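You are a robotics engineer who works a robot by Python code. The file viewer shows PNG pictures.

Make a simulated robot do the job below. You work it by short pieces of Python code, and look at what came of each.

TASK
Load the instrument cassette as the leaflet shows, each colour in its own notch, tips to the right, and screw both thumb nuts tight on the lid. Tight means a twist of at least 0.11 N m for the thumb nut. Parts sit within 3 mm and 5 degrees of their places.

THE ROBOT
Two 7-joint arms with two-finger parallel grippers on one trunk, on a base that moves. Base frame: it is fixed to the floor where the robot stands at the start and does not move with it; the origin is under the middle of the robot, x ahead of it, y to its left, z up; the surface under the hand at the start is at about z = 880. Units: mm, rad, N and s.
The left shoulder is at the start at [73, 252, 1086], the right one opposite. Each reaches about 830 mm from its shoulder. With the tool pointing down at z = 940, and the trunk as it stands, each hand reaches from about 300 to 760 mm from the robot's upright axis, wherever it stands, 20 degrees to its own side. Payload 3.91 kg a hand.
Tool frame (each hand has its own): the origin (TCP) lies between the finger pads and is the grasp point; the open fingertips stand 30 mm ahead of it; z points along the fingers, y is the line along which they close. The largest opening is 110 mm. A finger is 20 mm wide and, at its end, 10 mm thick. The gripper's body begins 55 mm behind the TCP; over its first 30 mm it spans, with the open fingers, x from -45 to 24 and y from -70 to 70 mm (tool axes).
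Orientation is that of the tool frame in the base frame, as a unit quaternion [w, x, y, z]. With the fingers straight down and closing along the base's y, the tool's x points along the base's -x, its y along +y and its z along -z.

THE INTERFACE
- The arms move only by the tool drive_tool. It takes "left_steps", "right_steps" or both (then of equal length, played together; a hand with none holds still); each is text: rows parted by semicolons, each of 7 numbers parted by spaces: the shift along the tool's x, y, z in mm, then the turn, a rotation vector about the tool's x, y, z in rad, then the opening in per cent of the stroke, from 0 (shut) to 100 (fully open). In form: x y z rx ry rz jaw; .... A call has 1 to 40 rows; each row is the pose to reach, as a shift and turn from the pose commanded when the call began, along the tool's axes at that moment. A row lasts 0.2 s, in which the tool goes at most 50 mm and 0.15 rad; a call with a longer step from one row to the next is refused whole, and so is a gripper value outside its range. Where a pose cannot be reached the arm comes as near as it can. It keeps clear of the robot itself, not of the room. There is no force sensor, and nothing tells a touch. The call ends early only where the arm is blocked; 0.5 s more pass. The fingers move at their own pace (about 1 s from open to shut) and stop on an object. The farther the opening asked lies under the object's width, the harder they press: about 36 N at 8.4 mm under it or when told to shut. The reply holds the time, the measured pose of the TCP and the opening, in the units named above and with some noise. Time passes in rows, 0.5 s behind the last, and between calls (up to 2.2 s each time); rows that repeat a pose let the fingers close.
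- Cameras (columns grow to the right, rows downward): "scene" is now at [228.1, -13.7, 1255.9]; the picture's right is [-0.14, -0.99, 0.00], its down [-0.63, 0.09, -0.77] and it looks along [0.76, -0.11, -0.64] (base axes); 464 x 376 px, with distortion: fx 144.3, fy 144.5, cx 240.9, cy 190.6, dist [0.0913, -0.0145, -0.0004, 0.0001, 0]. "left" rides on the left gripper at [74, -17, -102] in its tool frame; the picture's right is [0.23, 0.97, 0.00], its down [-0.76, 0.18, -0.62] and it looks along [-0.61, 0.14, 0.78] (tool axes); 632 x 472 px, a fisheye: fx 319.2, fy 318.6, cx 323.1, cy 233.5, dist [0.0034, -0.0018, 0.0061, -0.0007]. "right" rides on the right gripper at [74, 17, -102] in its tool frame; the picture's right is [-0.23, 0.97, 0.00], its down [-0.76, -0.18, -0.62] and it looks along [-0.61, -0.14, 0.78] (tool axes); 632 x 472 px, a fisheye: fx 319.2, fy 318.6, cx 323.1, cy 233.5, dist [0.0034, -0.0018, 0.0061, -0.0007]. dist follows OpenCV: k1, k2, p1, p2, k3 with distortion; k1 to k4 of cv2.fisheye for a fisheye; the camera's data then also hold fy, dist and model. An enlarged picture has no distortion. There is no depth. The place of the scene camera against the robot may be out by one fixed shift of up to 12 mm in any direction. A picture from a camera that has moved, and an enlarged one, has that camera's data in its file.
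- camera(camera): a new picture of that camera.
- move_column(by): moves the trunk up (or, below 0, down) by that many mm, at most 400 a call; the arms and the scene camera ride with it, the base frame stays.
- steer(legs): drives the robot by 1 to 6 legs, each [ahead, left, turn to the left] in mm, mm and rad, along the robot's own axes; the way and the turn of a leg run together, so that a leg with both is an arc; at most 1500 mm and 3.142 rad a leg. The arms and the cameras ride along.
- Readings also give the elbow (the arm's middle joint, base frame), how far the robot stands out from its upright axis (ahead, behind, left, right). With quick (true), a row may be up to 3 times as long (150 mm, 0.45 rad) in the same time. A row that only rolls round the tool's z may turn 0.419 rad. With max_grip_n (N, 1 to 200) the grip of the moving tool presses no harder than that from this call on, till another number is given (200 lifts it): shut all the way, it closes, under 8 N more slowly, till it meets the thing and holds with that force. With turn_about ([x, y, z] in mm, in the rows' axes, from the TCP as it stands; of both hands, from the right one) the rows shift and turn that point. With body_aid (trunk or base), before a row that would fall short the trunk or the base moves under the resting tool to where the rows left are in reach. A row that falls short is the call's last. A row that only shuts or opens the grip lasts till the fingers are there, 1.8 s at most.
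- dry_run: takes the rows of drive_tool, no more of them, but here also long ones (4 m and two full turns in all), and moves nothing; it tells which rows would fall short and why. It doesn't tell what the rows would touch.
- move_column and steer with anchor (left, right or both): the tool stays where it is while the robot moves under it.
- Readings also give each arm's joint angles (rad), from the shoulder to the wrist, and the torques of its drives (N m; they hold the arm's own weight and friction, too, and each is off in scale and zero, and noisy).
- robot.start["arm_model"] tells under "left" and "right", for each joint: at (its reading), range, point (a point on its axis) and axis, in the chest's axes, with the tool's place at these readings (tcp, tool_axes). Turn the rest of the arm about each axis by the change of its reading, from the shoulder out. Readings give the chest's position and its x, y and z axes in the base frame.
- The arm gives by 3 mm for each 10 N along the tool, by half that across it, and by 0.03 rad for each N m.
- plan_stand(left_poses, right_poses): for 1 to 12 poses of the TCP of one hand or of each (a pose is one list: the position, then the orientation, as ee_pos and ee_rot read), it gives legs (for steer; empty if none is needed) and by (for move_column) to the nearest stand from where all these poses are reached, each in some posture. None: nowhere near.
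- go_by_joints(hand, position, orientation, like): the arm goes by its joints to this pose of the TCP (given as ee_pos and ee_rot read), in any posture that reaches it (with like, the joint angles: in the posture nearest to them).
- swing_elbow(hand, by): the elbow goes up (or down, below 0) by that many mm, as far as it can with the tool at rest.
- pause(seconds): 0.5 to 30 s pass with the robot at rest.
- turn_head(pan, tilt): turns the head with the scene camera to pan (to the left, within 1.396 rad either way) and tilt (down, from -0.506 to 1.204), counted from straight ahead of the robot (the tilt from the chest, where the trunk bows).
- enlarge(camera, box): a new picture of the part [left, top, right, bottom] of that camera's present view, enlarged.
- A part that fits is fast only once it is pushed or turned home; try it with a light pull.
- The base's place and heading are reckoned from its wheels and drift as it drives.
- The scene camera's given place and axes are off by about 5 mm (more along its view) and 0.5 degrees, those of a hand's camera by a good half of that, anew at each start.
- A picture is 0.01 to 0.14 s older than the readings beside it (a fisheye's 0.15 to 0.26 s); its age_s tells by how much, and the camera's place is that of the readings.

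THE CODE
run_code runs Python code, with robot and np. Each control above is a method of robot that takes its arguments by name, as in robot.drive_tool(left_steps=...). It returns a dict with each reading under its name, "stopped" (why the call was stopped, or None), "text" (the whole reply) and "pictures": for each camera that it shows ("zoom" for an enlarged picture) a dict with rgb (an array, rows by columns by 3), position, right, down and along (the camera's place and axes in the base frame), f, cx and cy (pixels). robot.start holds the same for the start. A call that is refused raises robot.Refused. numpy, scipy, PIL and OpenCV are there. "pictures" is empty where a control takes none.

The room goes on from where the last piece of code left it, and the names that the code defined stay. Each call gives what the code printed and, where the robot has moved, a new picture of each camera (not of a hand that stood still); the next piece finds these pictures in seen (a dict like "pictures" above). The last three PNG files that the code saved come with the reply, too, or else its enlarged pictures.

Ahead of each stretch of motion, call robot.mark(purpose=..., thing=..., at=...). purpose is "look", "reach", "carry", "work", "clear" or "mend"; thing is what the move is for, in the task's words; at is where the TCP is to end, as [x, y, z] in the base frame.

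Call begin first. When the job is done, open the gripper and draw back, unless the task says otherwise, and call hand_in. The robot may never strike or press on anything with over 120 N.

Request:
begin()

```text
The code runs in /workdir/runs/start0.
time: 0.0
left_ee_pos: [395.8, 171.4, 1099.4]
left_ee_rot: [0.0, 0.0, 1.0, 0.0]
left_opening: 110.0
left_joint angles: [2.286, 0.677, -1.107, 2.023, -1.161, 2.011, -1.67]
left_joint torques: [11.28, -0.68, 5.53, -2.61, 0.07, -0.01, 0.0]
left_elbow: [341.6, 443.4, 1147.8]
right_ee_pos: [329.3, -159.2, 1077.7]
right_ee_rot: [0.001, 0.0, 1.0, 0.0]
right_opening: 109.7
right_joint angles: [2.185, 0.641, -0.969, 2.262, -1.073, 2.011, -1.388]
right_joint torques: [14.09, 0.28, 5.51, -2.6, 0.01, 0.1, -0.1]
right_elbow: [353.1, -431.4, 1126.1]
trunk travel left (down, up): [-350.0, 164.0]
robot x, y, heading: [0.6, 3.3, 0.002]
stands out: [447.0, 306.0, 514.0, 507.0]
chest position: [56.6, -0.7, 1096.7]
chest axes: [[0.8595, 0.0, -0.5112], [0.0, 1.0, 0.0], [0.5112, 0.0, 0.8595]]
head pan, tilt: [-0.141, 0.693]
at 0 s; pictures: scene, right, left
```

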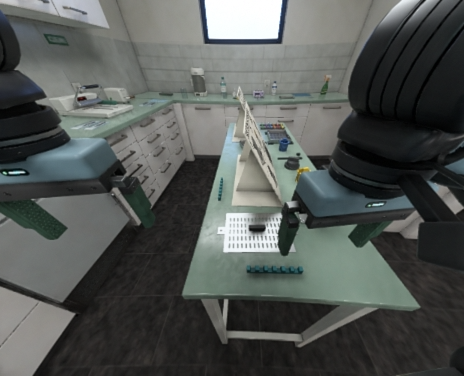

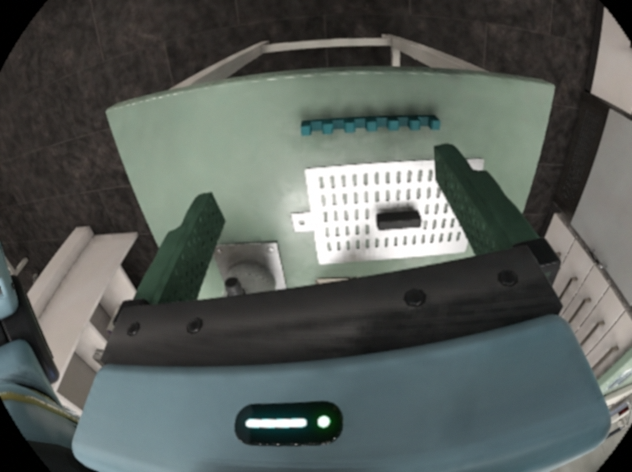

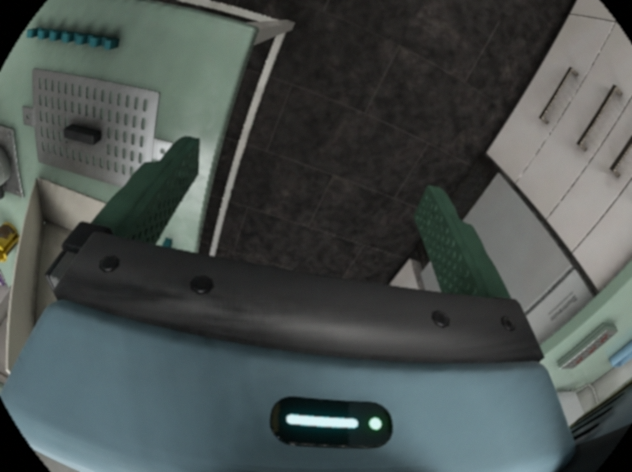

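```python
import json
print(robot.start.keys())
for k,v in robot.start.items():
    if k not in('pictures','text'): print(k,v)
for k,p in robot.start['pictures'].items():
    print(k,{a:b for a,b in p.items() if a!='rgb'})
r=robot.enlarge(camera='scene',box=[180,70,340,200])
r=robot.enlarge(camera='scene',box=[190,170,350,300])
```

```text
dict_keys(['stopped', 'text', 'time', 'left_ee_pos', 'left_ee_rot', 'left_opening', 'left_joint angles', 'left_joint torques', 'left_elbow', 'right_ee_pos', 'right_ee_rot', 'right_opening', 'right_joint angles', 'right_joint torques', 'right_elbow', 'trunk travel left (down, up)', 'robot x, y, heading', 'stands out', 'chest position', 'chest axes', 'head pan, tilt', 'pictures', 'arm_model'])
stopped None
time 0.0
left_ee_pos [395.8, 171.4, 1099.4]
left_ee_rot [0.0, 0.0, 1.0, 0.0]
left_opening 110.0
left_joint angles [2.286, 0.677, -1.107, 2.023, -1.161, 2.011, -1.67]
left_joint torques [11.28, -0.68, 5.53, -2.61, 0.07, -0.01, 0.0]
left_elbow [341.6, 443.4, 1147.8]
right_ee_pos [329.3, -159.2, 1077.7]
right_ee_rot [0.001, 0.0, 1.0, 0.0]
right_opening 109.7
right_joint angles [2.185, 0.641, -0.969, 2.262, -1.073, 2.011, -1.388]
right_joint torques [14.09, 0.28, 5.51, -2.6, 0.01, 0.1, -0.1]
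right_elbow [353.1, -431.4, 1126.1]
trunk travel left (down, up) [-350.0, 164.0]
robot x, y, heading [0.6, 3.3, 0.002]
stands out [447.0, 306.0, 514.0, 507.0]
chest position [56.6, -0.7, 1096.7]
chest axes [[0.8595, 0.0, -0.5112], [0.0, 1.0, 0.0], [0.5112, 0.0, 0.8595]]
head pan, tilt [-0.141, 0.693]
arm_model {'left': {'at': [2.28586, 0.67736, -1.10671, 2.02266, -1.16117, 2.00992, -1.66976], 'range': [[-1.15192, 2.96706], [-0.40143, 2.56563], [-2.56563, 2.56563], [0.03491, 2.51327], [-2.86234, 2.86234], [-2.00713, 2.00713], [-3.00197, 3.00197]], 'point': [[20.0, 182.0, 0.0], [20.0, 252.0, 0.0], [78.7, 314.6, 51.0], [219.7, 439.7, 191.2], [223.5, 358.9, 254.7], [194.2, 170.8, 340.6], [222.3, 170.8, 293.4]], 'axis': [[0.0, -1.0, 0.0], [-0.6557, 0.0, 0.755], [-0.5883, -0.6267, -0.511], [0.7982, -0.3487, -0.4913], [0.1402, 0.9006, -0.4114], [0.8553, 0.0992, 0.5086], [-0.5111, 0.0002, 0.8595]], 'slides': [False, False, False, False, False, False, False], 'tcp': [291.3, 170.8, 177.3], 'tool_axes': [[-0.8595, -0.0004, -0.5111], [-0.0003, 1.0, -0.0004], [0.5111, -0.0002, -0.8595]]}, 'right': {'at': [2.18463, 0.64071, -0.96901, 2.26177, -1.07408, 2.00992, -1.38789], 'range': [[-1.15192, 2.96706], [-0.40143, 2.56563], [-2.56563, 2.56563], [0.03491, 2.51327], [-2.86234, 2.86234], [-2.00713, 2.00713], [-3.00197, 3.00197]], 'point': [[20.0, -182.0, 0.0], [20.0, -252.0, 0.0], [85.4, -311.7, 46.1], [240.4, -431.1, 176.1], [221.8, -344.8, 228.7], [146.9, -158.8, 287.4], [175.0, -158.8, 240.1]], 'axis': [[0.0, -1.0, 0.0], [0.5761, 0.0, -0.8174], [0.6553, -0.5977, 0.4618], [-0.7514, -0.4538, 0.4789], [-0.3585, 0.8902, 0.281], [-0.8451, -0.1816, -0.5029], [0.5115, -0.0004, -0.8593]], 'slides': [False, False, False, False, False, False, False], 'tcp': [244.1, -158.9, 124.1], 'tool_axes': [[-0.8593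, 0.0003, -0.5115], [0.0005, 1.0, -0.0002], [0.5115, -0.0004, -0.8593]]}}
scene {'position': array([ 228.1,  -13.7, 1255.9]), 'right': array([-0.1405, -0.9901,  0.    ]), 'down': array([-0.6328,  0.0898, -0.7691]), 'along': array([ 0.7615, -0.1081, -0.6391]), 'f': 144.3, 'cx': 240.9, 'cy': 190.6, 'fy': 144.5, 'dist': array([ 0.0913, -0.0145, -0.0004,  0.0001,  0.    ]), 'model': 'radial', 'age_s': 0.042}
right {'position': array([ 257. , -140.5, 1179.6]), 'right': array([0.229 , 0.9735, 0.0012]), 'down': array([ 0.761 , -0.1798,  0.6233]), 'along': array([ 0.6069, -0.1418, -0.782 ]), 'f': 319.2, 'cx': 323.1, 'cy': 233.5, 'fy': 318.6, 'dist': array([ 0.0034, -0.0018,  0.0061, -0.0007]), 'model': 'fisheye', 'age_s': 0.208}
left {'position': array([ 323.2,  153.4, 1200.3]), 'right': array([-2.267e-01,  9.739e-01, -7.000e-04]), 'down': array([0.7621, 0.1779, 0.6226]), 'along': array([ 0.6065,  0.1405, -0.7825]), 'f': 319.2, 'cx': 323.1, 'cy': 233.5, 'fy': 318.6, 'dist': array([ 0.0034, -0.0018,  0.0061, -0.0007]), 'model': 'fisheye', 'age_s': 0.223}
at 0 s; pictures: 002_zoom.png, 003_zoom.png
```

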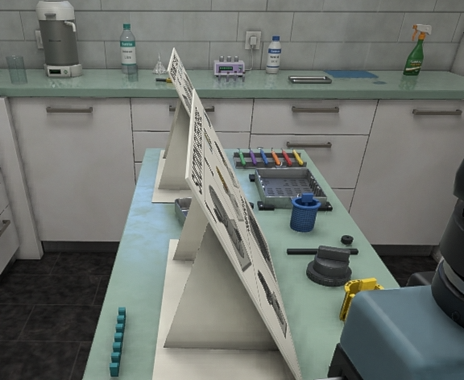

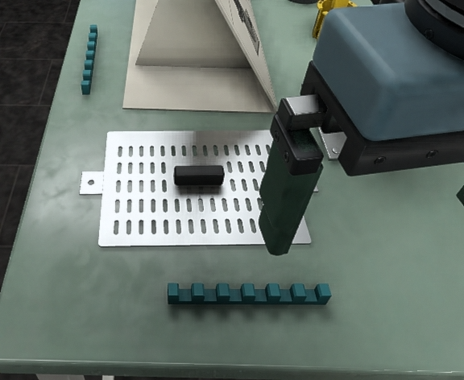

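```python
import cv2
from PIL import Image, ImageDraw
from scipy.spatial.transform import Rotation as Rot
np.set_printoptions(precision=2,suppress=True,linewidth=160)
def ray(p,u,v):
    fx=p['f']; fy=p.get('fy',fx)
    K=np.array([[fx,0,p['cx']],[0,fy,p['cy']],[0,0,1.]])
    pt=np.array([[[u,v]]],float)
    m=p.get('model')
    if m=='fisheye':
        x=(u-p['cx'])/fx;y=(v-p['cy'])/fy
        td=np.hypot(x,y);k=p['dist'];t=td
        for _ in range(20):
            f=t*(1+k[0]*t**2+k[1]*t**4+k[2]*t**6+k[3]*t**8)-td
            df=1+3*k[0]*t**2+5*k[1]*t**4+7*k[2]*t**6+9*k[3]*t**8
            t-=f/df
        d=np.array([np.sin(t)*x/max(td,1e-9),np.sin(t)*y/max(td,1e-9),np.cos(t)])
    elif m=='radial':
        n=cv2.undistortPointsIter(pt,K,np.array(p['dist'],float),None,None,(cv2.TERM_CRITERIA_COUNT|cv2.TERM_CRITERIA_EPS,100,1e-9))[0,0]
        d=np.array([n[0],n[1],1.])
    else:
        d=np.array([(u-p['cx'])/fx,(v-p['cy'])/fy,1.])
    w=d[0]*np.array(p['right'])+d[1]*np.array(p['down'])+d[2]*np.array(p['along'])
    return w/np.linalg.norm(w)
def onz(p,u,v,z):
    d=ray(p,u,v);o=np.array(p['position'],float)
    return o+d*(z-o[2])/d[2]
def proj(p,X):
    X=np.array(X,float)-np.array(p['position'])
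    c=np.array([X@p['right'],X@p['down'],X@p['along']])
    fx=p['f']; fy=p.get('fy',fx);m=p.get('model')
    if m=='fisheye':
        r=np.hypot(c[0],c[1]);t=np.arctan2(r,c[2]);k=p['dist']
        td=t*(1+k[0]*t**2+k[1]*t**4+k[2]*t**6+k[3]*t**8)
        x,y=td*c[0]/max(r,1e-9),td*c[1]/max(r,1e-9)
    else:
        x,y=c[0]/c[2],c[1]/c[2]
        if m=='radial':
            k1,k2,p1,p2,k3=p['dist'];r2=x*x+y*y;s=1+k1*r2+k2*r2**2+k3*r2**3
            x,y=x*s+2*p1*x*y+p2*(r2+2*x*x),y*s+p1*(r2+2*y*y)+2*p2*x*y
    return np.array([fx*x+p['cx'],fy*y+p['cy']])
def tri(obs):
    A=np.zeros((3,3));b=np.zeros(3)
    for p,u,v in obs:
        d=ray(p,u,v);M=np.eye(3)-np.outer(d,d);A+=M;b+=M@np.array(p['position'])
    X=np.linalg.solve(A,b)
    res=[float(np.linalg.norm(np.cross(X-np.array(p['position']),ray(p,u,v)))) for p,u,v in obs]
    return X,np.round(res,1)
S=robot.start['pictures']
s=S['scene']
for n,(u,v) in dict(nl=(183,295),nr=(420,307),fl=(230,124),fr=(284,122)).items():
    print(n,onz(s,u,v,880))
print(onz(S['right'],108,109,880),onz(S['right'],553,84,880),onz(S['left'],254,25,880))
print(tri([(s,183,295),(S['right'],553,84),(S['left'],254,25)]))
print(tri([(s,420,307),(S['right'],108,109)]))
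z=robot.enlarge(camera='scene',box=[235,105,315,170])['pictures']['zoom']
print({a:b for a,b in z.items() if a!='rgb'},z['rgb'].shape)
z2=robot.enlarge(camera='scene',box=[300,130,464,376])['pictures']['zoom']
```

```text
nl [350.29  93.11 880.  ]
nr [ 274.59 -373.79  880.  ]
fl [1593.73 -110.87  880.  ]
fr [1571.79 -594.18  880.  ]
[ 267.11 -382.59  880.  ] [346.15  92.39 880.  ] [340.94  90.32 880.  ]
(array([344.58,  90.55, 885.2 ]), array([3.9, 1.8, 4. ]))
(array([ 271.27, -382.17,  875.65]), array([5.1, 5.1]))
{'position': array([ 228.1,  -13.7, 1255.9]), 'right': array([-0.14, -0.99,  0.  ]), 'down': array([-0.63,  0.09, -0.77]), 'along': array([ 0.76, -0.11, -0.64]), 'f': 856.1, 'cx': 34.8, 'cy': 495.8, 'age_s': 0.042} (380, 464, 3)
at 0 s; pictures: 004_zoom.png, 005_zoom.png
```

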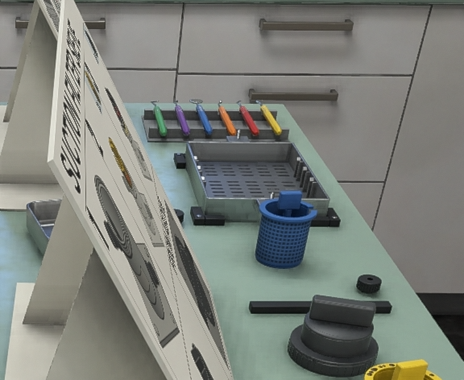

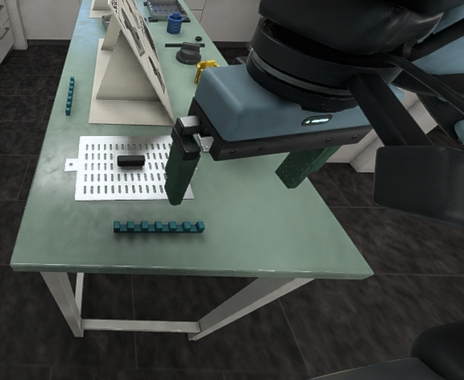

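```python
robot.mark(purpose='look',thing='aisle beside the bench',at=[329.3,-159.2,1077.7])
r=robot.turn_head(pan=-1.2,tilt=0.75)
print(r['text'])
```

```text
time: 1.7
left_ee_pos: [395.8, 171.4, 1099.4]
left_ee_rot: [0.0, 0.0, 1.0, 0.0]
left_opening: 110.0
left_joint angles: [2.286, 0.677, -1.107, 2.023, -1.161, 2.011, -1.67]
left_joint torques: [11.26, -0.58, 5.47, -2.6, 0.06, -0.02, -0.01]
left_elbow: [341.6, 443.4, 1147.8]
right_ee_pos: [329.3, -159.2, 1077.7]
right_ee_rot: [0.001, 0.0, 1.0, 0.0]
right_opening: 109.7
right_joint angles: [2.185, 0.641, -0.969, 2.262, -1.073, 2.011, -1.388]
right_joint torques: [13.81, 0.13, 4.97, -2.93, -0.04, 0.11, -0.11]
right_elbow: [353.1, -431.4, 1126.1]
trunk travel left (down, up): [-350.0, 164.0]
robot x, y, heading: [0.6, 3.3, 0.002]
stands out: [447.0, 306.0, 514.0, 507.0]
chest position: [56.6, -0.7, 1096.7]
chest axes: [[0.8595, 0.0, -0.5112], [0.0, 1.0, 0.0], [0.5112, 0.0, 0.8595]]
head pan, tilt: [-1.199, 0.752]
at 2 s; pictures: scene
```

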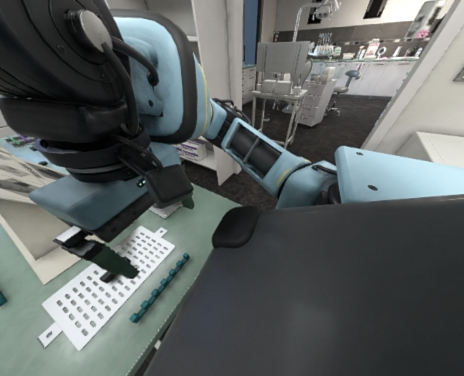

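```python
s2=seen['scene']
def big(p,name,k=3,box=None):
    im=Image.fromarray(p['rgb'])
    if box: im=im.crop(box)
    im=im.resize((int(im.width*k),int(im.height*k)),Image.LANCZOS); im.save(name)
big(s2,'a.png',2.5)
big(S['scene'],'b.png',2.5)
big(S['right'],'c.png',2)
print({a:b for a,b in s2.items() if a!='rgb'})
```

```text
{'position': array([ 166. ,  -87.8, 1250.3]), 'right': array([-0.93, -0.36,  0.  ]), 'down': array([-0.25,  0.64, -0.73]), 'along': array([ 0.26, -0.68, -0.68]), 'f': 144.3, 'cx': 240.9, 'cy': 190.6, 'fy': 144.5, 'dist': array([ 0.09, -0.01, -0.  ,  0.  ,  0.  ]), 'model': 'radial', 'age_s': 0.048}
at 2 s; pictures: a.png, b.png, c.png
```

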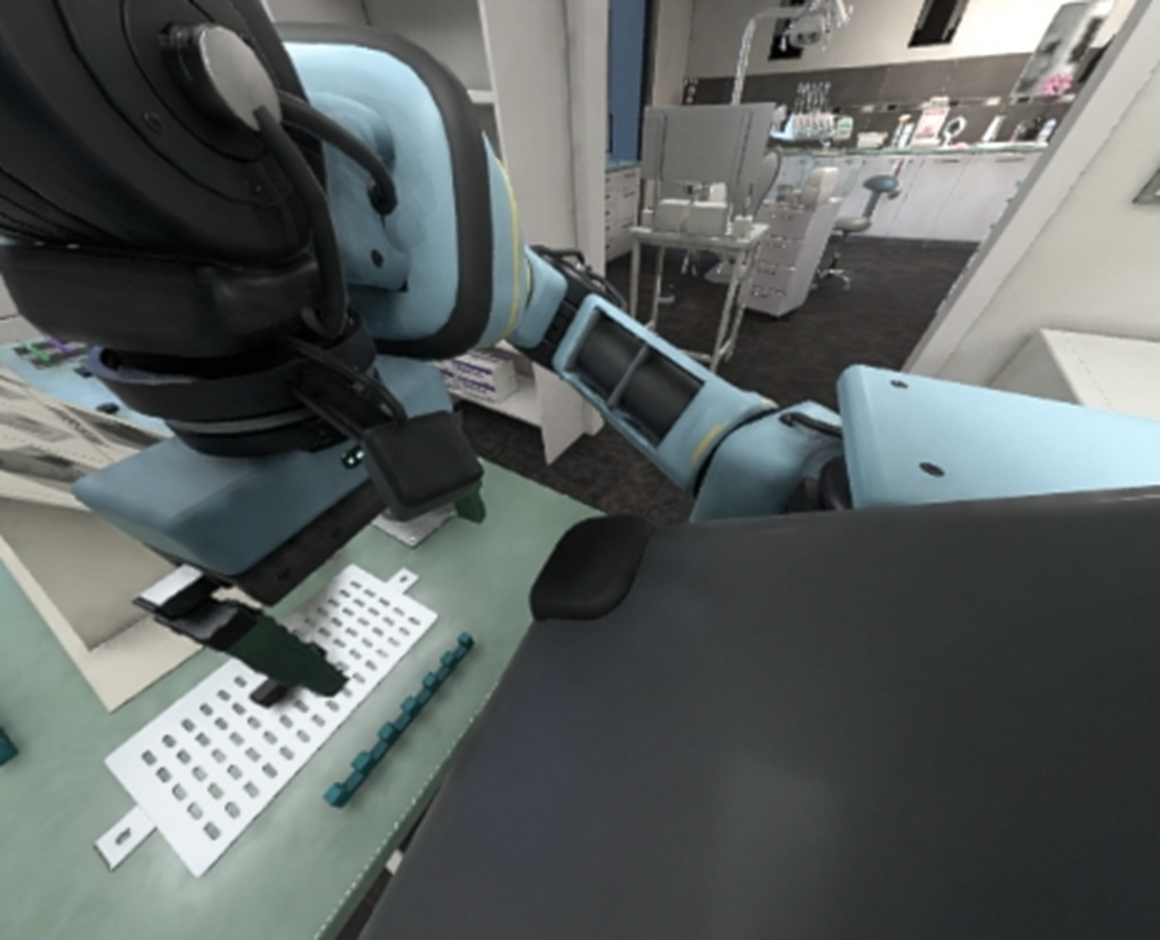

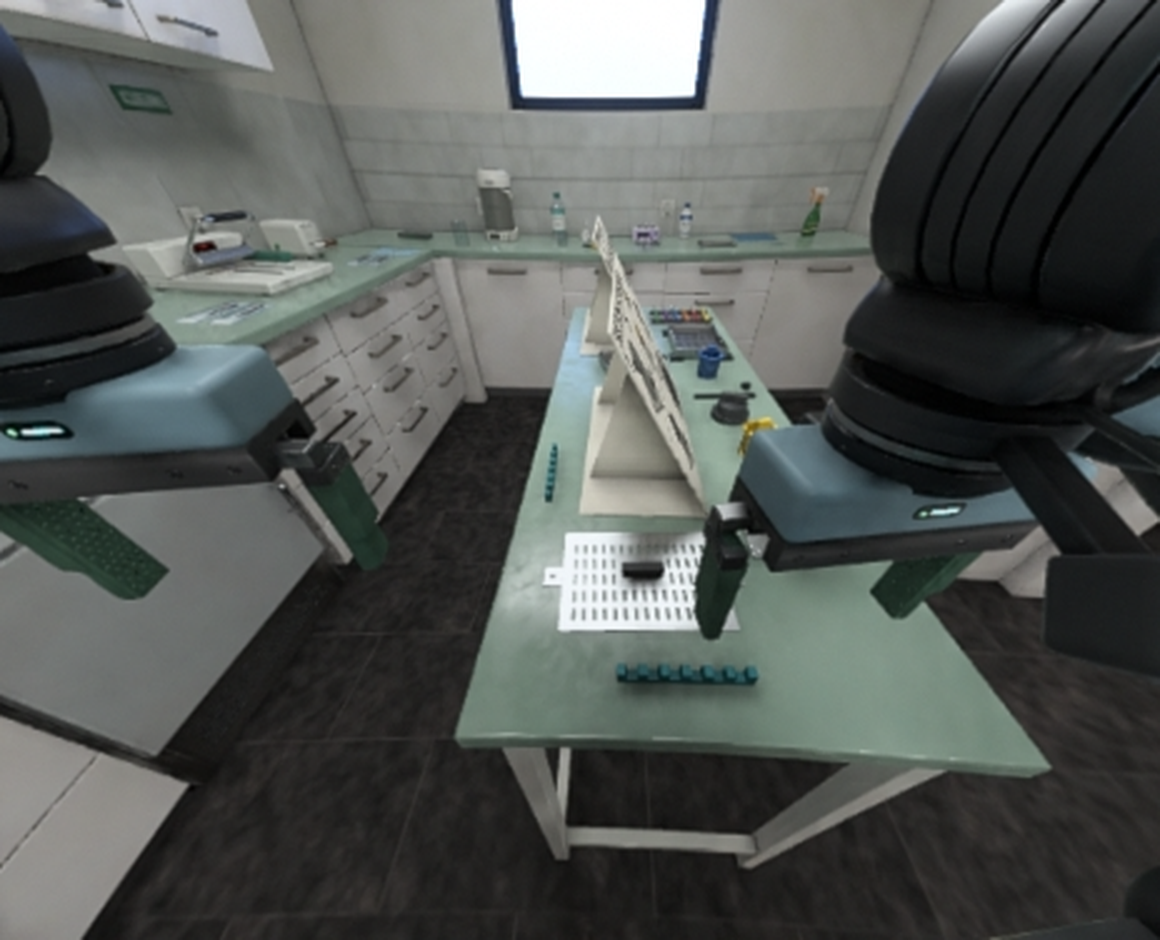

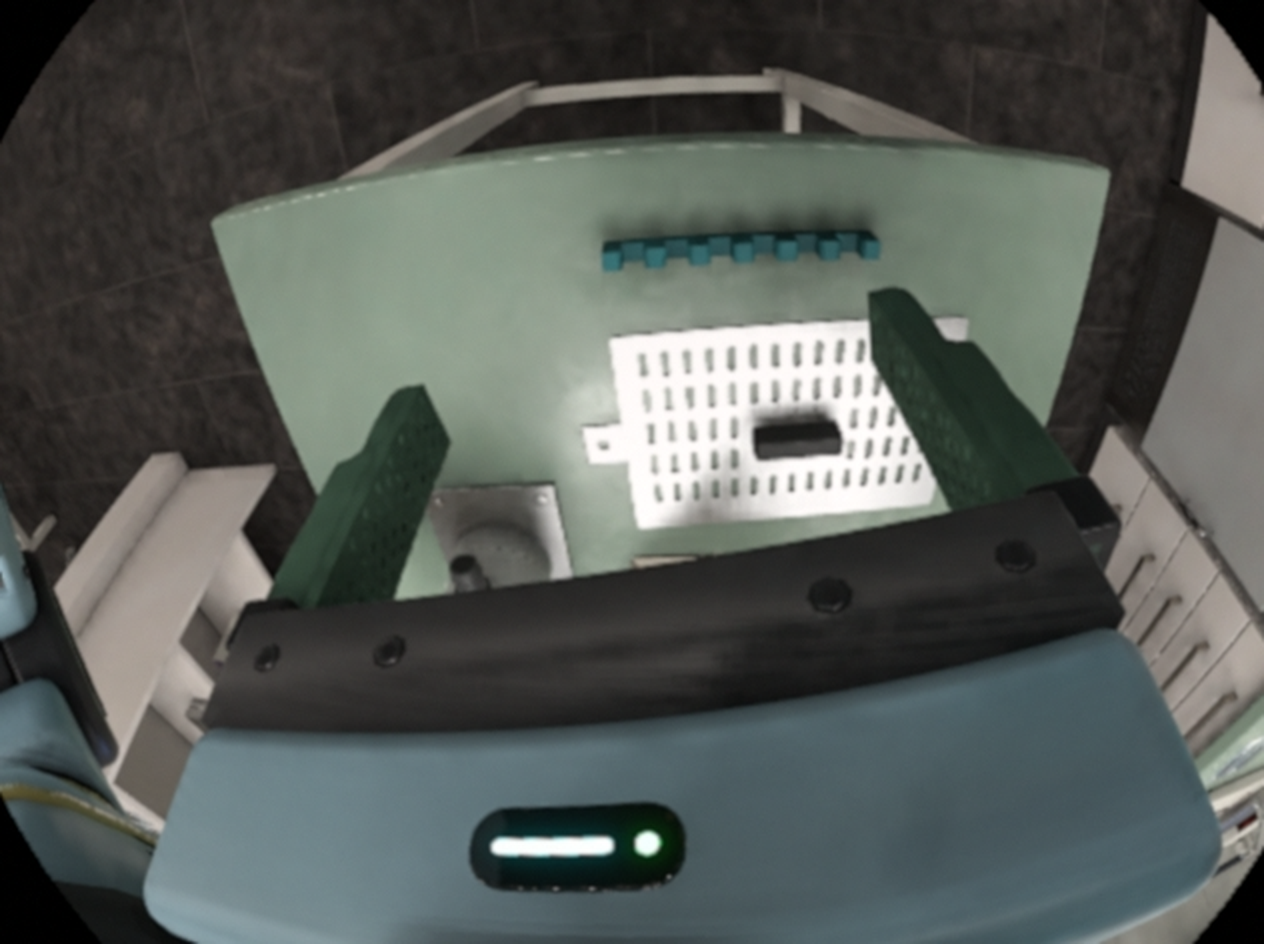

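```python
def fl(p,pts,k=1,z=0):
    for n,(u,v) in pts.items(): print(n,onz(p,u/k,v/k,z))
fl(s2,dict(shelfcorner=(547,463),shelf_front_far=(455,405),jamb=(600,428),trolleyleg=(716,372),jamb2=(910,365)),2.5)
fl(S['right'],dict(shelfcorner=(275,466),jamb=(180,455),legR=(530,85),legL=(772,70),cab=(1115,425)),2)
fl(S['scene'],dict(legL=(562,858),legR=(748,865),backplinthL=(487,397),backplinthR=(810,400),leftplinth=(195,785),shelfcorner=(1010,595),shelf2=(965,578)),2.5)
fl(S['scene'],dict(backcounterL=(440,255),backcounterR=(870,250),leftcounter=(265,345)),2.5,900)
fl(s2,dict(rightcab1=(1040,330),rightcab2=(1085,405)),2.5,880)
```

```text
shelfcorner [  960.17 -1325.19     0.  ]
shelf_front_far [ 1753.4  -1610.71     0.  ]
jamb [  815.39 -1719.8      0.  ]
trolleyleg [  287.62 -2652.17     0.  ]
jamb2 [ -932.41 -3165.4      0.  ]
shelfcorner [  942.08 -1314.8      0.  ]
jamb [  826.45 -1629.69     0.  ]
legR [ 288.85 -356.2     0.  ]
legL [357.5   63.28   0.  ]
cab [1323.68  924.22    0.  ]
legL [366.7   61.08   0.  ]
legR [ 300.49 -361.08    0.  ]
backplinthL [2737.33  477.41    0.  ]
backplinthR [ 2349.76 -1787.52     0.  ]
leftplinth [653.36 974.14   0.  ]
shelfcorner [  839.4  -1613.74     0.  ]
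shelf2 [  921.3  -1525.52     0.  ]
backcounterL [2488.89  489.37  900.  ]
backcounterR [ 2197.6  -1630.07   900.  ]
leftcounter [1264.72  671.78  900.  ]
rightcab1 [ -437.28 -1266.58   880.  ]
rightcab2 [-383.3  -914.63  880.  ]
at 2 s; pictures: none, as the robot has not moved
```

```python
robot.mark(purpose='look',thing='instrument cassette and its parts',at=[329.3,-159.2,1077.7])
r=robot.turn_head(pan=-0.16,tilt=0.45)
s3=r['pictures']['scene']
big(s3,'a.png',2)
def zoom_at(cam,X,half,p=None):
    p=p or robot.camera(camera=cam)['pictures'][cam]
    u,v=proj(p,X);H,W=p['rgb'].shape[:2]
    hw=half;hh=half*H/W
    l=int(np.clip(u-hw,0,W-2*hw));t=int(np.clip(v-hh,0,H-2*hh))
    return robot.enlarge(camera=cam,box=[l,t,int(l+2*hw),int(t+2*hh)])['pictures']['zoom']
za=zoom_at('scene',[1300,-400,900],38,s3)
big(za,'b.png',2.5)
zb=zoom_at('scene',[650,0,900],38,s3)
big(zb,'c.png',2)
```

```text
Traceback (most recent call last):
  File "code6", line 3, in <module>
    s3=r['pictures']['scene']
       ~~~~~~~~~~~~~^^^^^^^^^
KeyError: 'scene'
at 3 s; pictures: scene
```

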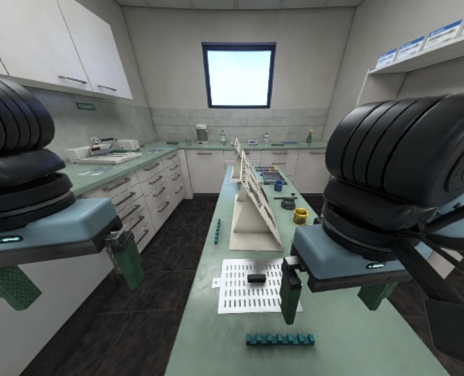

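```python
s3=seen['scene']
def zoom_at(cam,X,half,p=None):
    p=p or robot.camera(camera=cam)['pictures'][cam]
    u,v=proj(p,X);H,W=p['rgb'].shape[:2]
    hw=half;hh=half*H/W
    l=int(np.clip(u-hw,0,W-2*hw));t=int(np.clip(v-hh,0,H-2*hh))
    return robot.enlarge(camera=cam,box=[l,t,int(l+2*hw),int(t+2*hh)])['pictures']['zoom']
za=zoom_at('scene',[1300,-350,900],38,s3)
big(za,'a.png',2.5)
zb=zoom_at('scene',[650,0,900],38,s3)
big(zb,'b.png',2)
zc=zoom_at('scene',[370,-90,890],42,s3)
big(zc,'c.png',2)
```

```text
at 3 s; pictures: a.png, b.png, c.png
```

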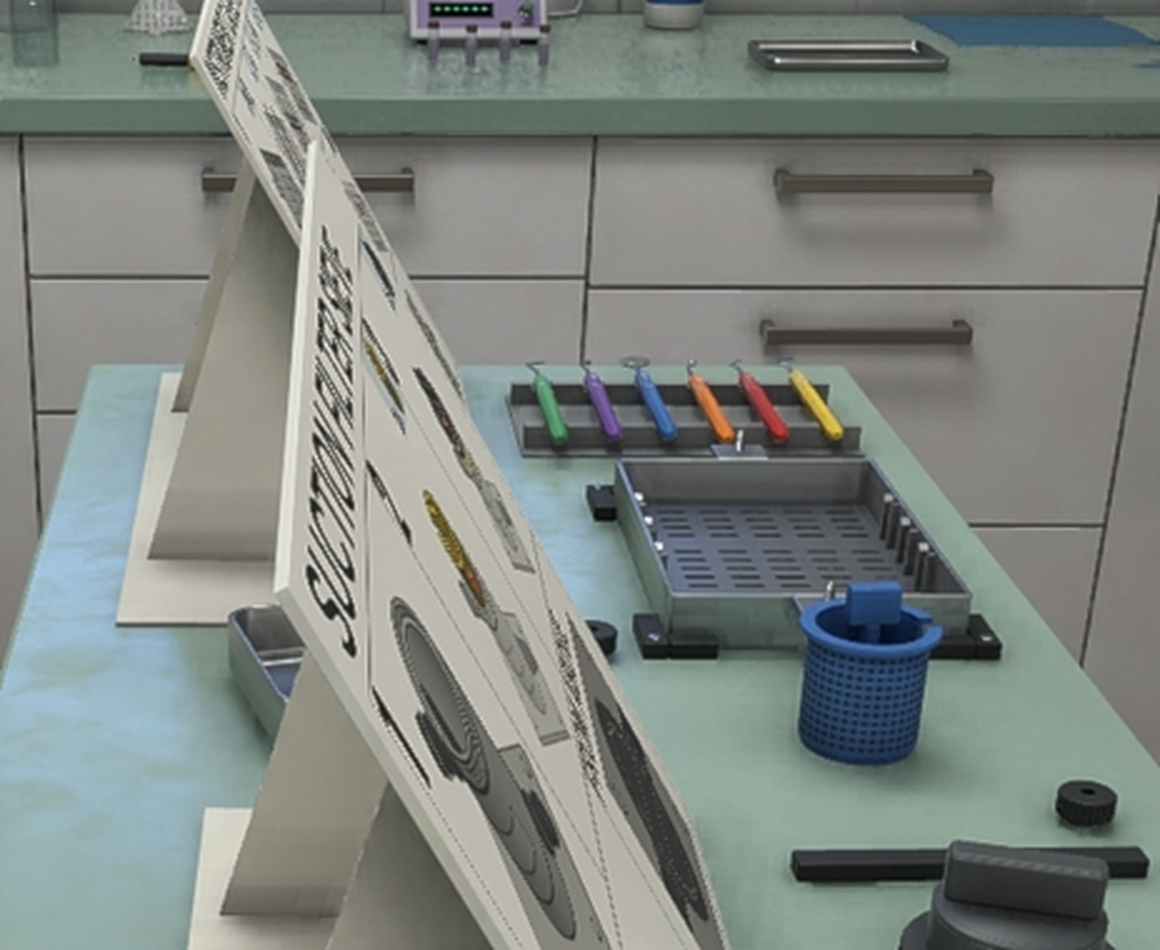

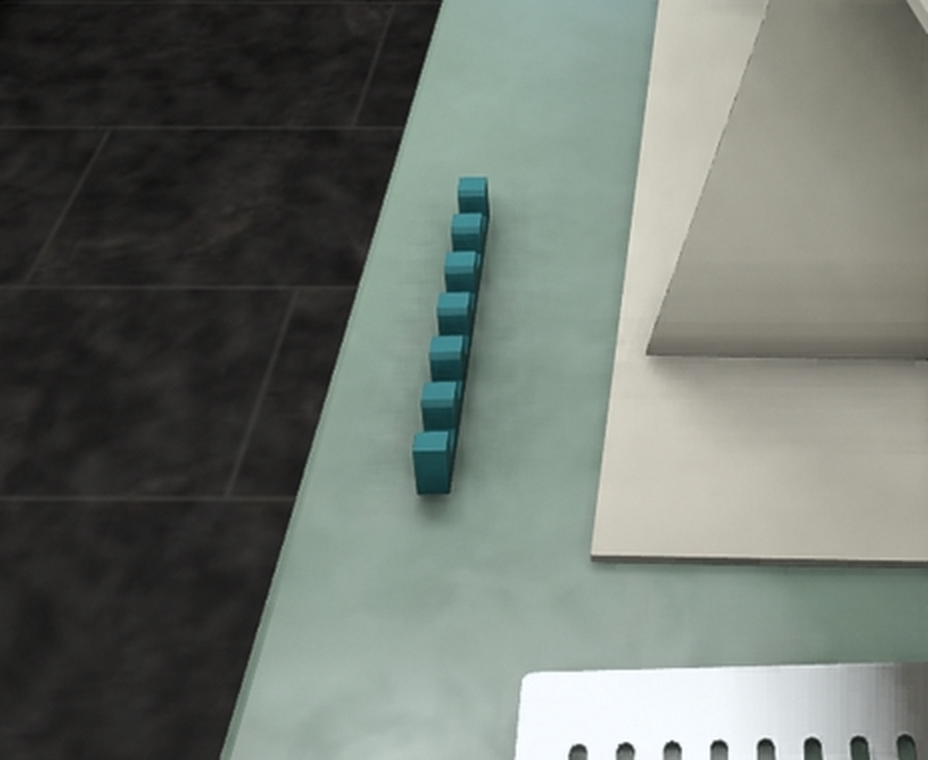

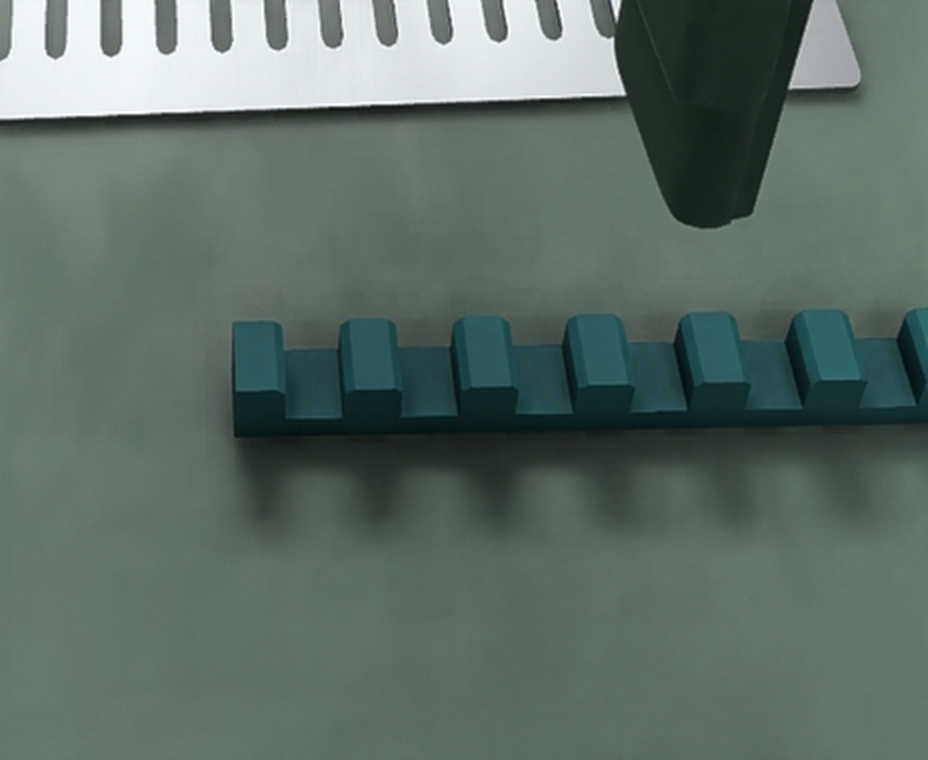

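```python
import pickle
PICS={}
def snap(cam,name=None):
    r=robot.camera(camera=cam);p=r['pictures'][cam]
    tag(p,r,cam)
    if name: PICS[name]=p
    return p
def tag(p,r,cam):
    p['cam']=cam
    for k in('left_ee_pos','left_ee_rot','right_ee_pos','right_ee_rot','robot x, y, heading','left_opening','right_opening'):
        if k in r: p[k]=r[k]
def zoom(cam,box,name=None):
    r=robot.enlarge(camera=cam,box=[int(b) for b in box]);p=r['pictures']['zoom'];tag(p,r,cam)
    if name: PICS[name]=p
    return p
def zoomX(cam,X,half,name=None,p=None):
    p=p or snap(cam)
    u,v=proj(p,X);H,W=p['rgb'].shape[:2]
    hw=half;hh=half*H/W
    l=int(np.clip(u-hw,0,W-2*hw));t=int(np.clip(v-hh,0,H-2*hh))
    return zoom(cam,[l,t,int(l+2*hw),int(t+2*hh)],name)
def grid(p,name,k=2,box=None,step=50,pts=None,gam=1.0):
    a=p['rgb']
    if gam!=1: a=(255*(a/255.)**gam).astype(np.uint8)
    im=Image.fromarray(a);x0=y0=0
    if box: im=im.crop(box);x0,y0=box[:2]
    w,h=im.size
    im=im.resize((int(w*k),int(h*k)),Image.BICUBIC);d=ImageDraw.Draw(im)
    if step:
        for x in range((x0//step+1)*step,x0+w,step):
            X=(x-x0+.5)*k;d.line([X,0,X,8],fill=(255,255,0));d.text((X+2,8),str(x),fill=(255,255,0))
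        for y in range((y0//step+1)*step,y0+h,step):
            Y=(y-y0+.5)*k;d.line([0,Y,8,Y],fill=(255,255,0));d.text((10,Y-5),str(y),fill=(255,255,0))
    if pts is not None:
        for X in pts:
            u,v=proj(p,X) if len(X)==3 else X
            u=(u-x0+.5)*k;v=(v-y0+.5)*k
            d.line([u-4,v,u+4,v],fill=(255,0,0));d.line([u,v-4,u,v+4],fill=(255,0,0))
    im.save(name)
r=robot.camera(camera='right');print(r.keys())
zr=zoom('right',[285,70,455,197],'r0B')
zl=zoom('left',[10,0,150,105],'l0B')
zs=zoomX('scene',[345,-120,890],50,'s0B')
print({a:b for a,b in zr.items() if a!='rgb'},zr['rgb'].shape)
print({a:b for a,b in zl.items() if a!='rgb'},zl['rgb'].shape)
grid(zr,'a.png',2);grid(zl,'b.png',2);grid(zs,'c.png',2.5)
```

```text
dict_keys(['stopped', 'text', 'taken', 'pictures'])
{'position': array([ 257. , -140.5, 1179.6]), 'right': array([0.23, 0.97, 0.  ]), 'down': array([ 0.76, -0.18,  0.62]), 'along': array([ 0.61, -0.14, -0.78]), 'f': 1025.8, 'cx': 135.1, 'cy': 683.8, 'age_s': 0.201, 'cam': 'right'} (632, 632, 3)
{'position': array([ 323.3,  153.4, 1200.3]), 'right': array([-0.23,  0.97, -0.  ]), 'down': array([0.76, 0.18, 0.62]), 'along': array([ 0.61,  0.14, -0.78]), 'f': 379.1, 'cx': 812.7, 'cy': 812.7, 'age_s': 0.216, 'cam': 'left'} (632, 632, 3)
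at 3 s; pictures: a.png, b.png, c.png
```

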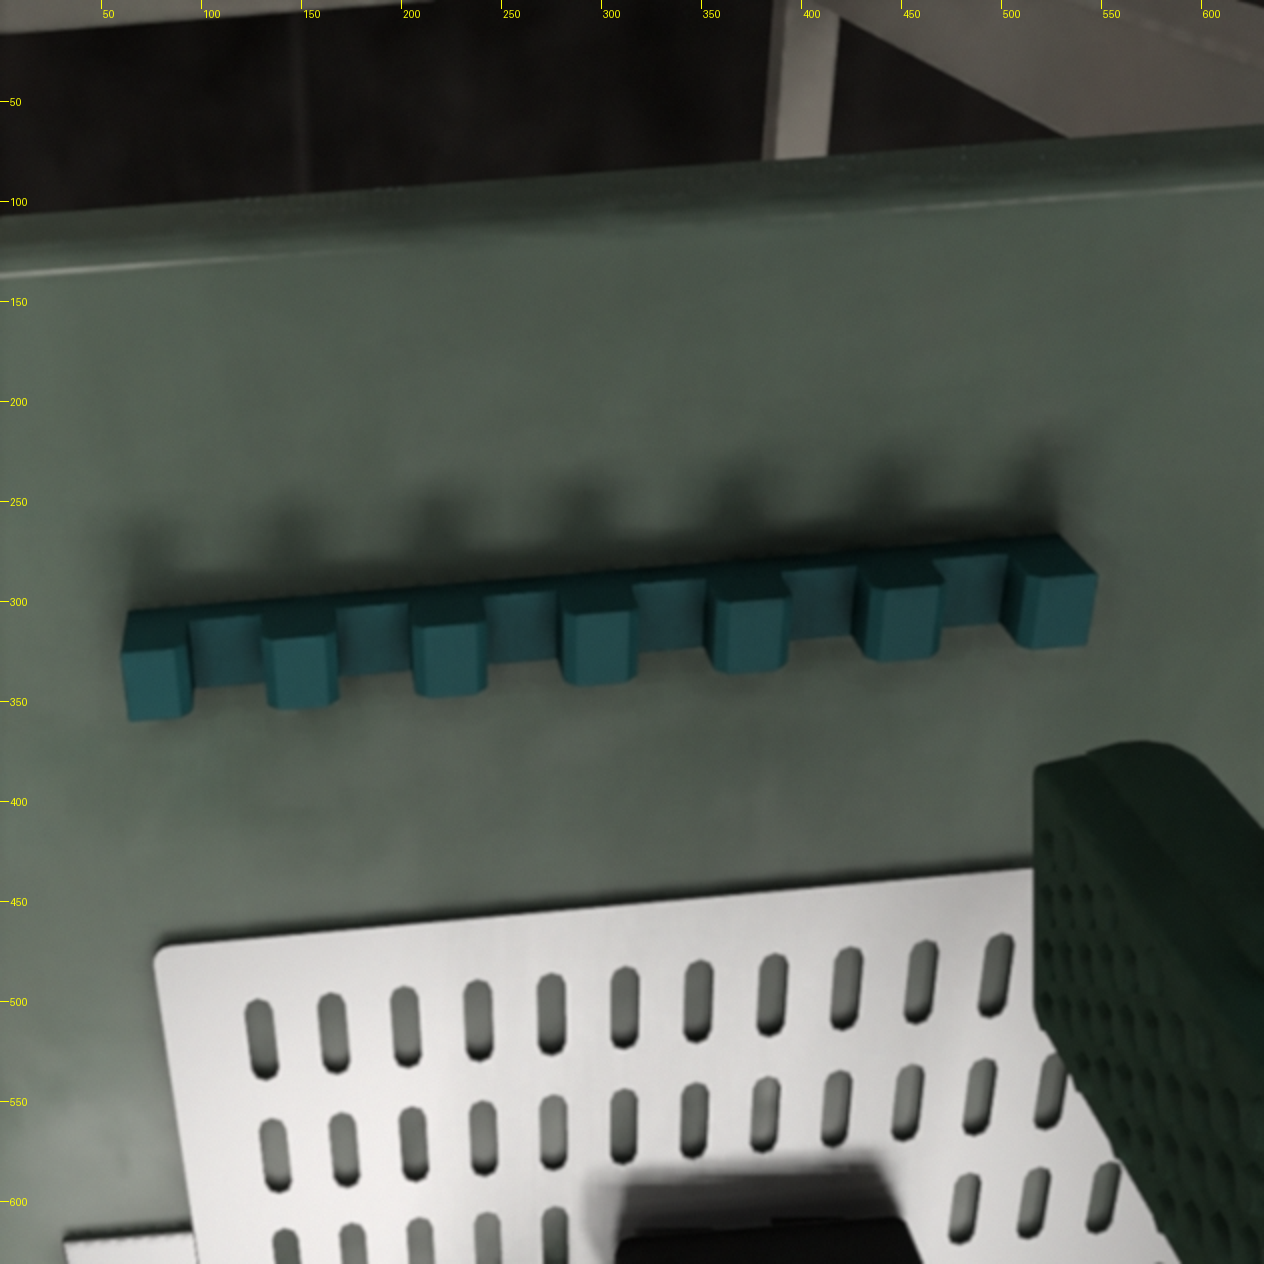

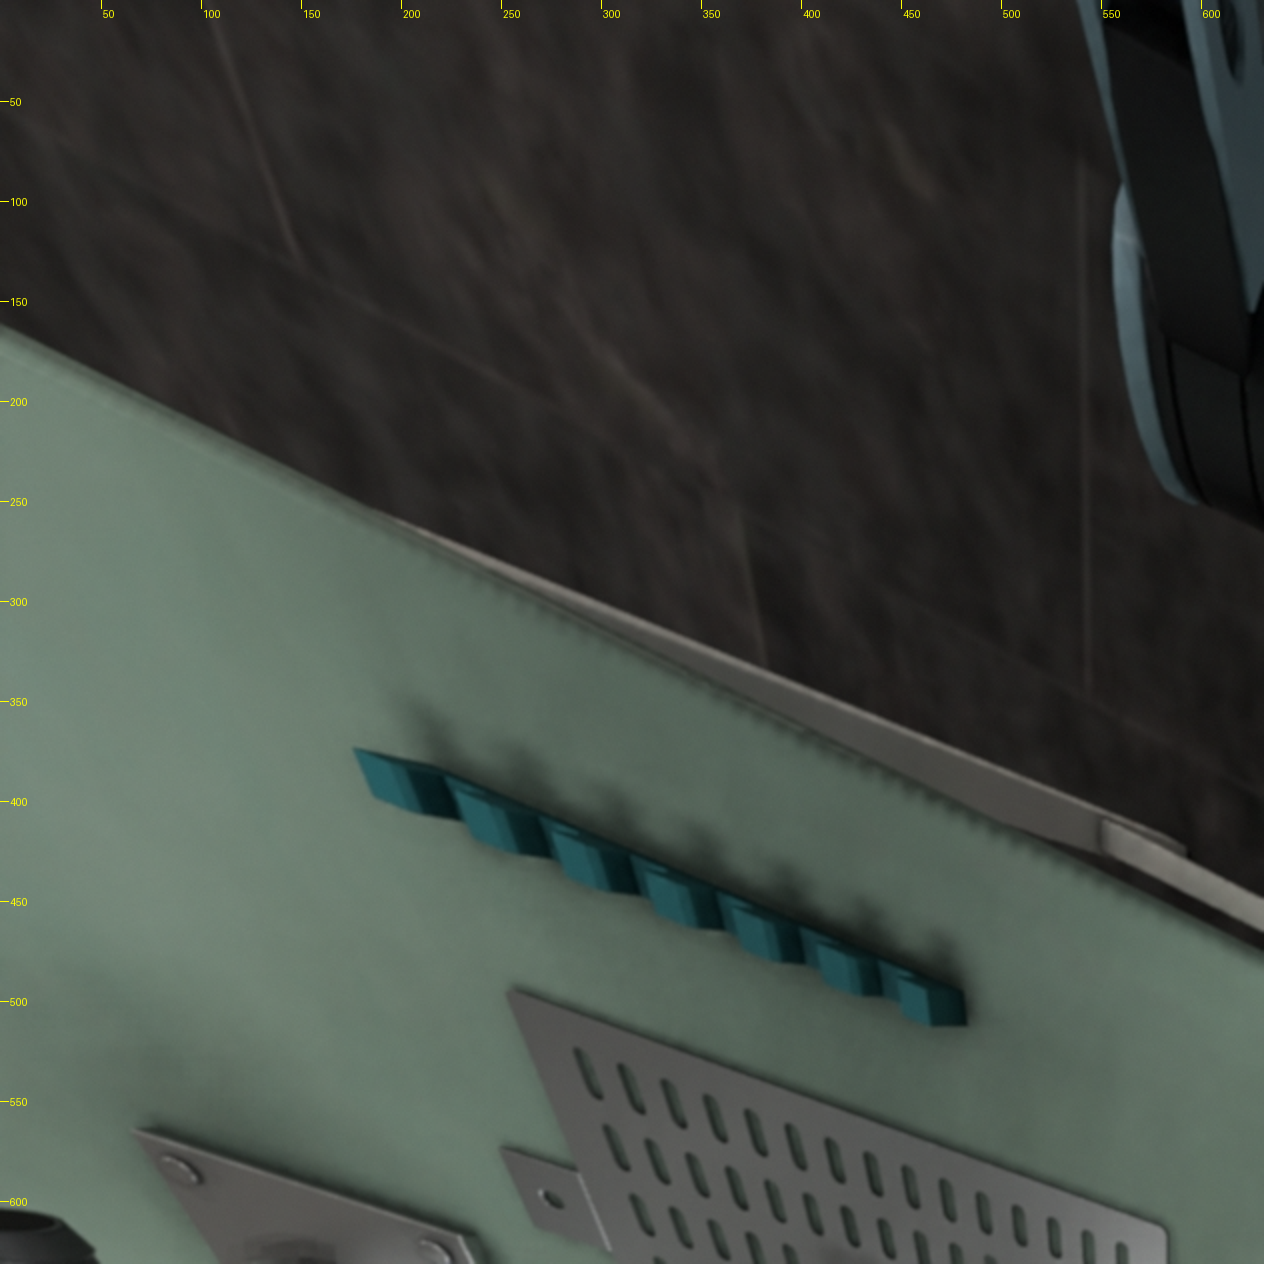

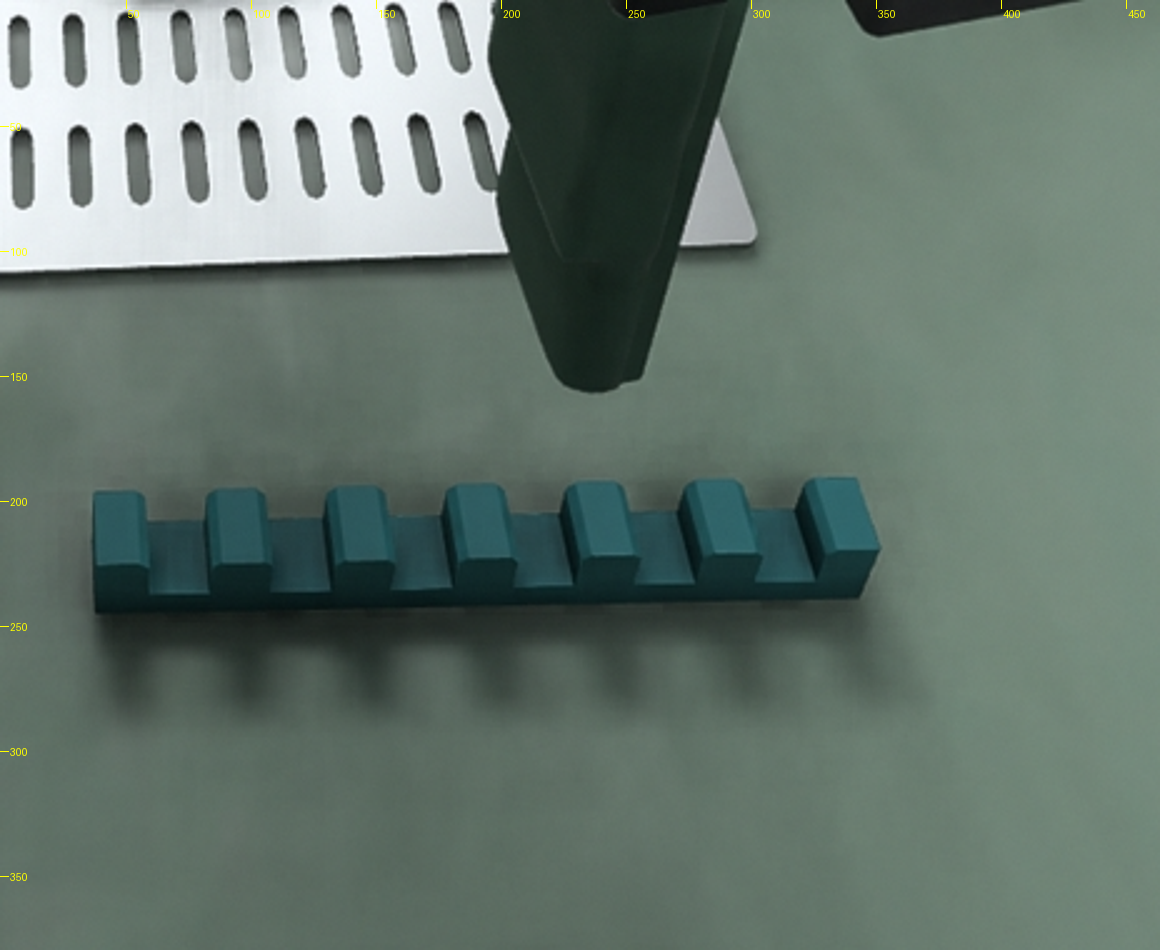

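```python
def px(x,y,k): return (x/k-.5,y/k-.5)
obs={'Rnt':[(zr,*px(121,651,2)),(zl,*px(353,748,2)),(zs,*px(880,547,2.5))],
'Rft':[(zr,*px(128,720,2)),(zl,*px(374,797,2)),(zs,*px(856,477,2.5))],
'Lnt':[(zr,*px(1097,573,2)),(zl,*px(926,988,2)),(zs,*px(94,564,2.5))],
'Lft':[(zr,*px(1087,644,2)),(zl,*px(932,1025,2)),(zs,*px(93,492,2.5))],
'Lnb':[(zr,*px(1058,534,2)),(zl,*px(963,991,2)),(zs,*px(95,613,2.5))],
'lidc':[(zr,*px(153,947,2)),(zl,*px(505,986,2)),(zs,*px(760,243,2.5))]}
for k,o in obs.items():
    X,res=tri(o[:2]);d=ray(*o[2]);v=X-zs['position'];print(k,X,res,'scene off',v-d*(v@d))
zA=zoomX('scene',[650,0,890],38,'s0A')
for n,(x,y,z) in dict(nbl=(416,494,880),nbr=(450,494,880),ntl=(413,436,896),ntr=(449,436,896),ftl=(459,178,896),ftr=(488,178,896),base=(591,558,880),edge=(222,755,880),edge2=(442,2,880)).items():
    print(n,onz(zb,*px(x,y,2),z))
zt=zoomX('scene',[650,-100,1050],70,'s0T');grid(zt,'a.png',2.5)
zl2=zoom('left',[120,190,220,290],'l0A');grid(zl2,'b.png',1.5)
```

```text
Rnt [ 344.78 -181.4   905.23] [1.1 1.1] scene off [-9.   -6.84  0.06]
Rft [ 354.07 -183.05  905.09] [1.1 1.1] scene off [-8.71 -7.14  0.1 ]
Lnt [364.41 -53.95 903.4 ] [1.6 1.6] scene off [-7.39 -5.95 -2.17]
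Lft [373.65 -55.12 903.39] [1.6 1.6] scene off [-7.15 -5.57 -2.26]
Lnb [364.54 -54.13 886.88] [1.3 1.3] scene off [-7.16 -5.74 -2.01]
lidc [ 394.97 -191.36  890.23] [1. 1.] scene off [-8.31 -7.36 -0.4 ]
nbl [635.67  16.33 880.  ]
nbr [634.08   6.47 880.  ]
ntl [642.41  15.97 896.  ]
ntr [640.74   5.55 896.  ]
ftl [766.52   0.53 896.  ]
ftr [764.88  -9.67 896.  ]
base [603.95 -32.46 880.  ]
edge [556.71  63.94 880.  ]
edge2 [917.47   6.4  880.  ]
at 3 s; pictures: a.png, b.png
```

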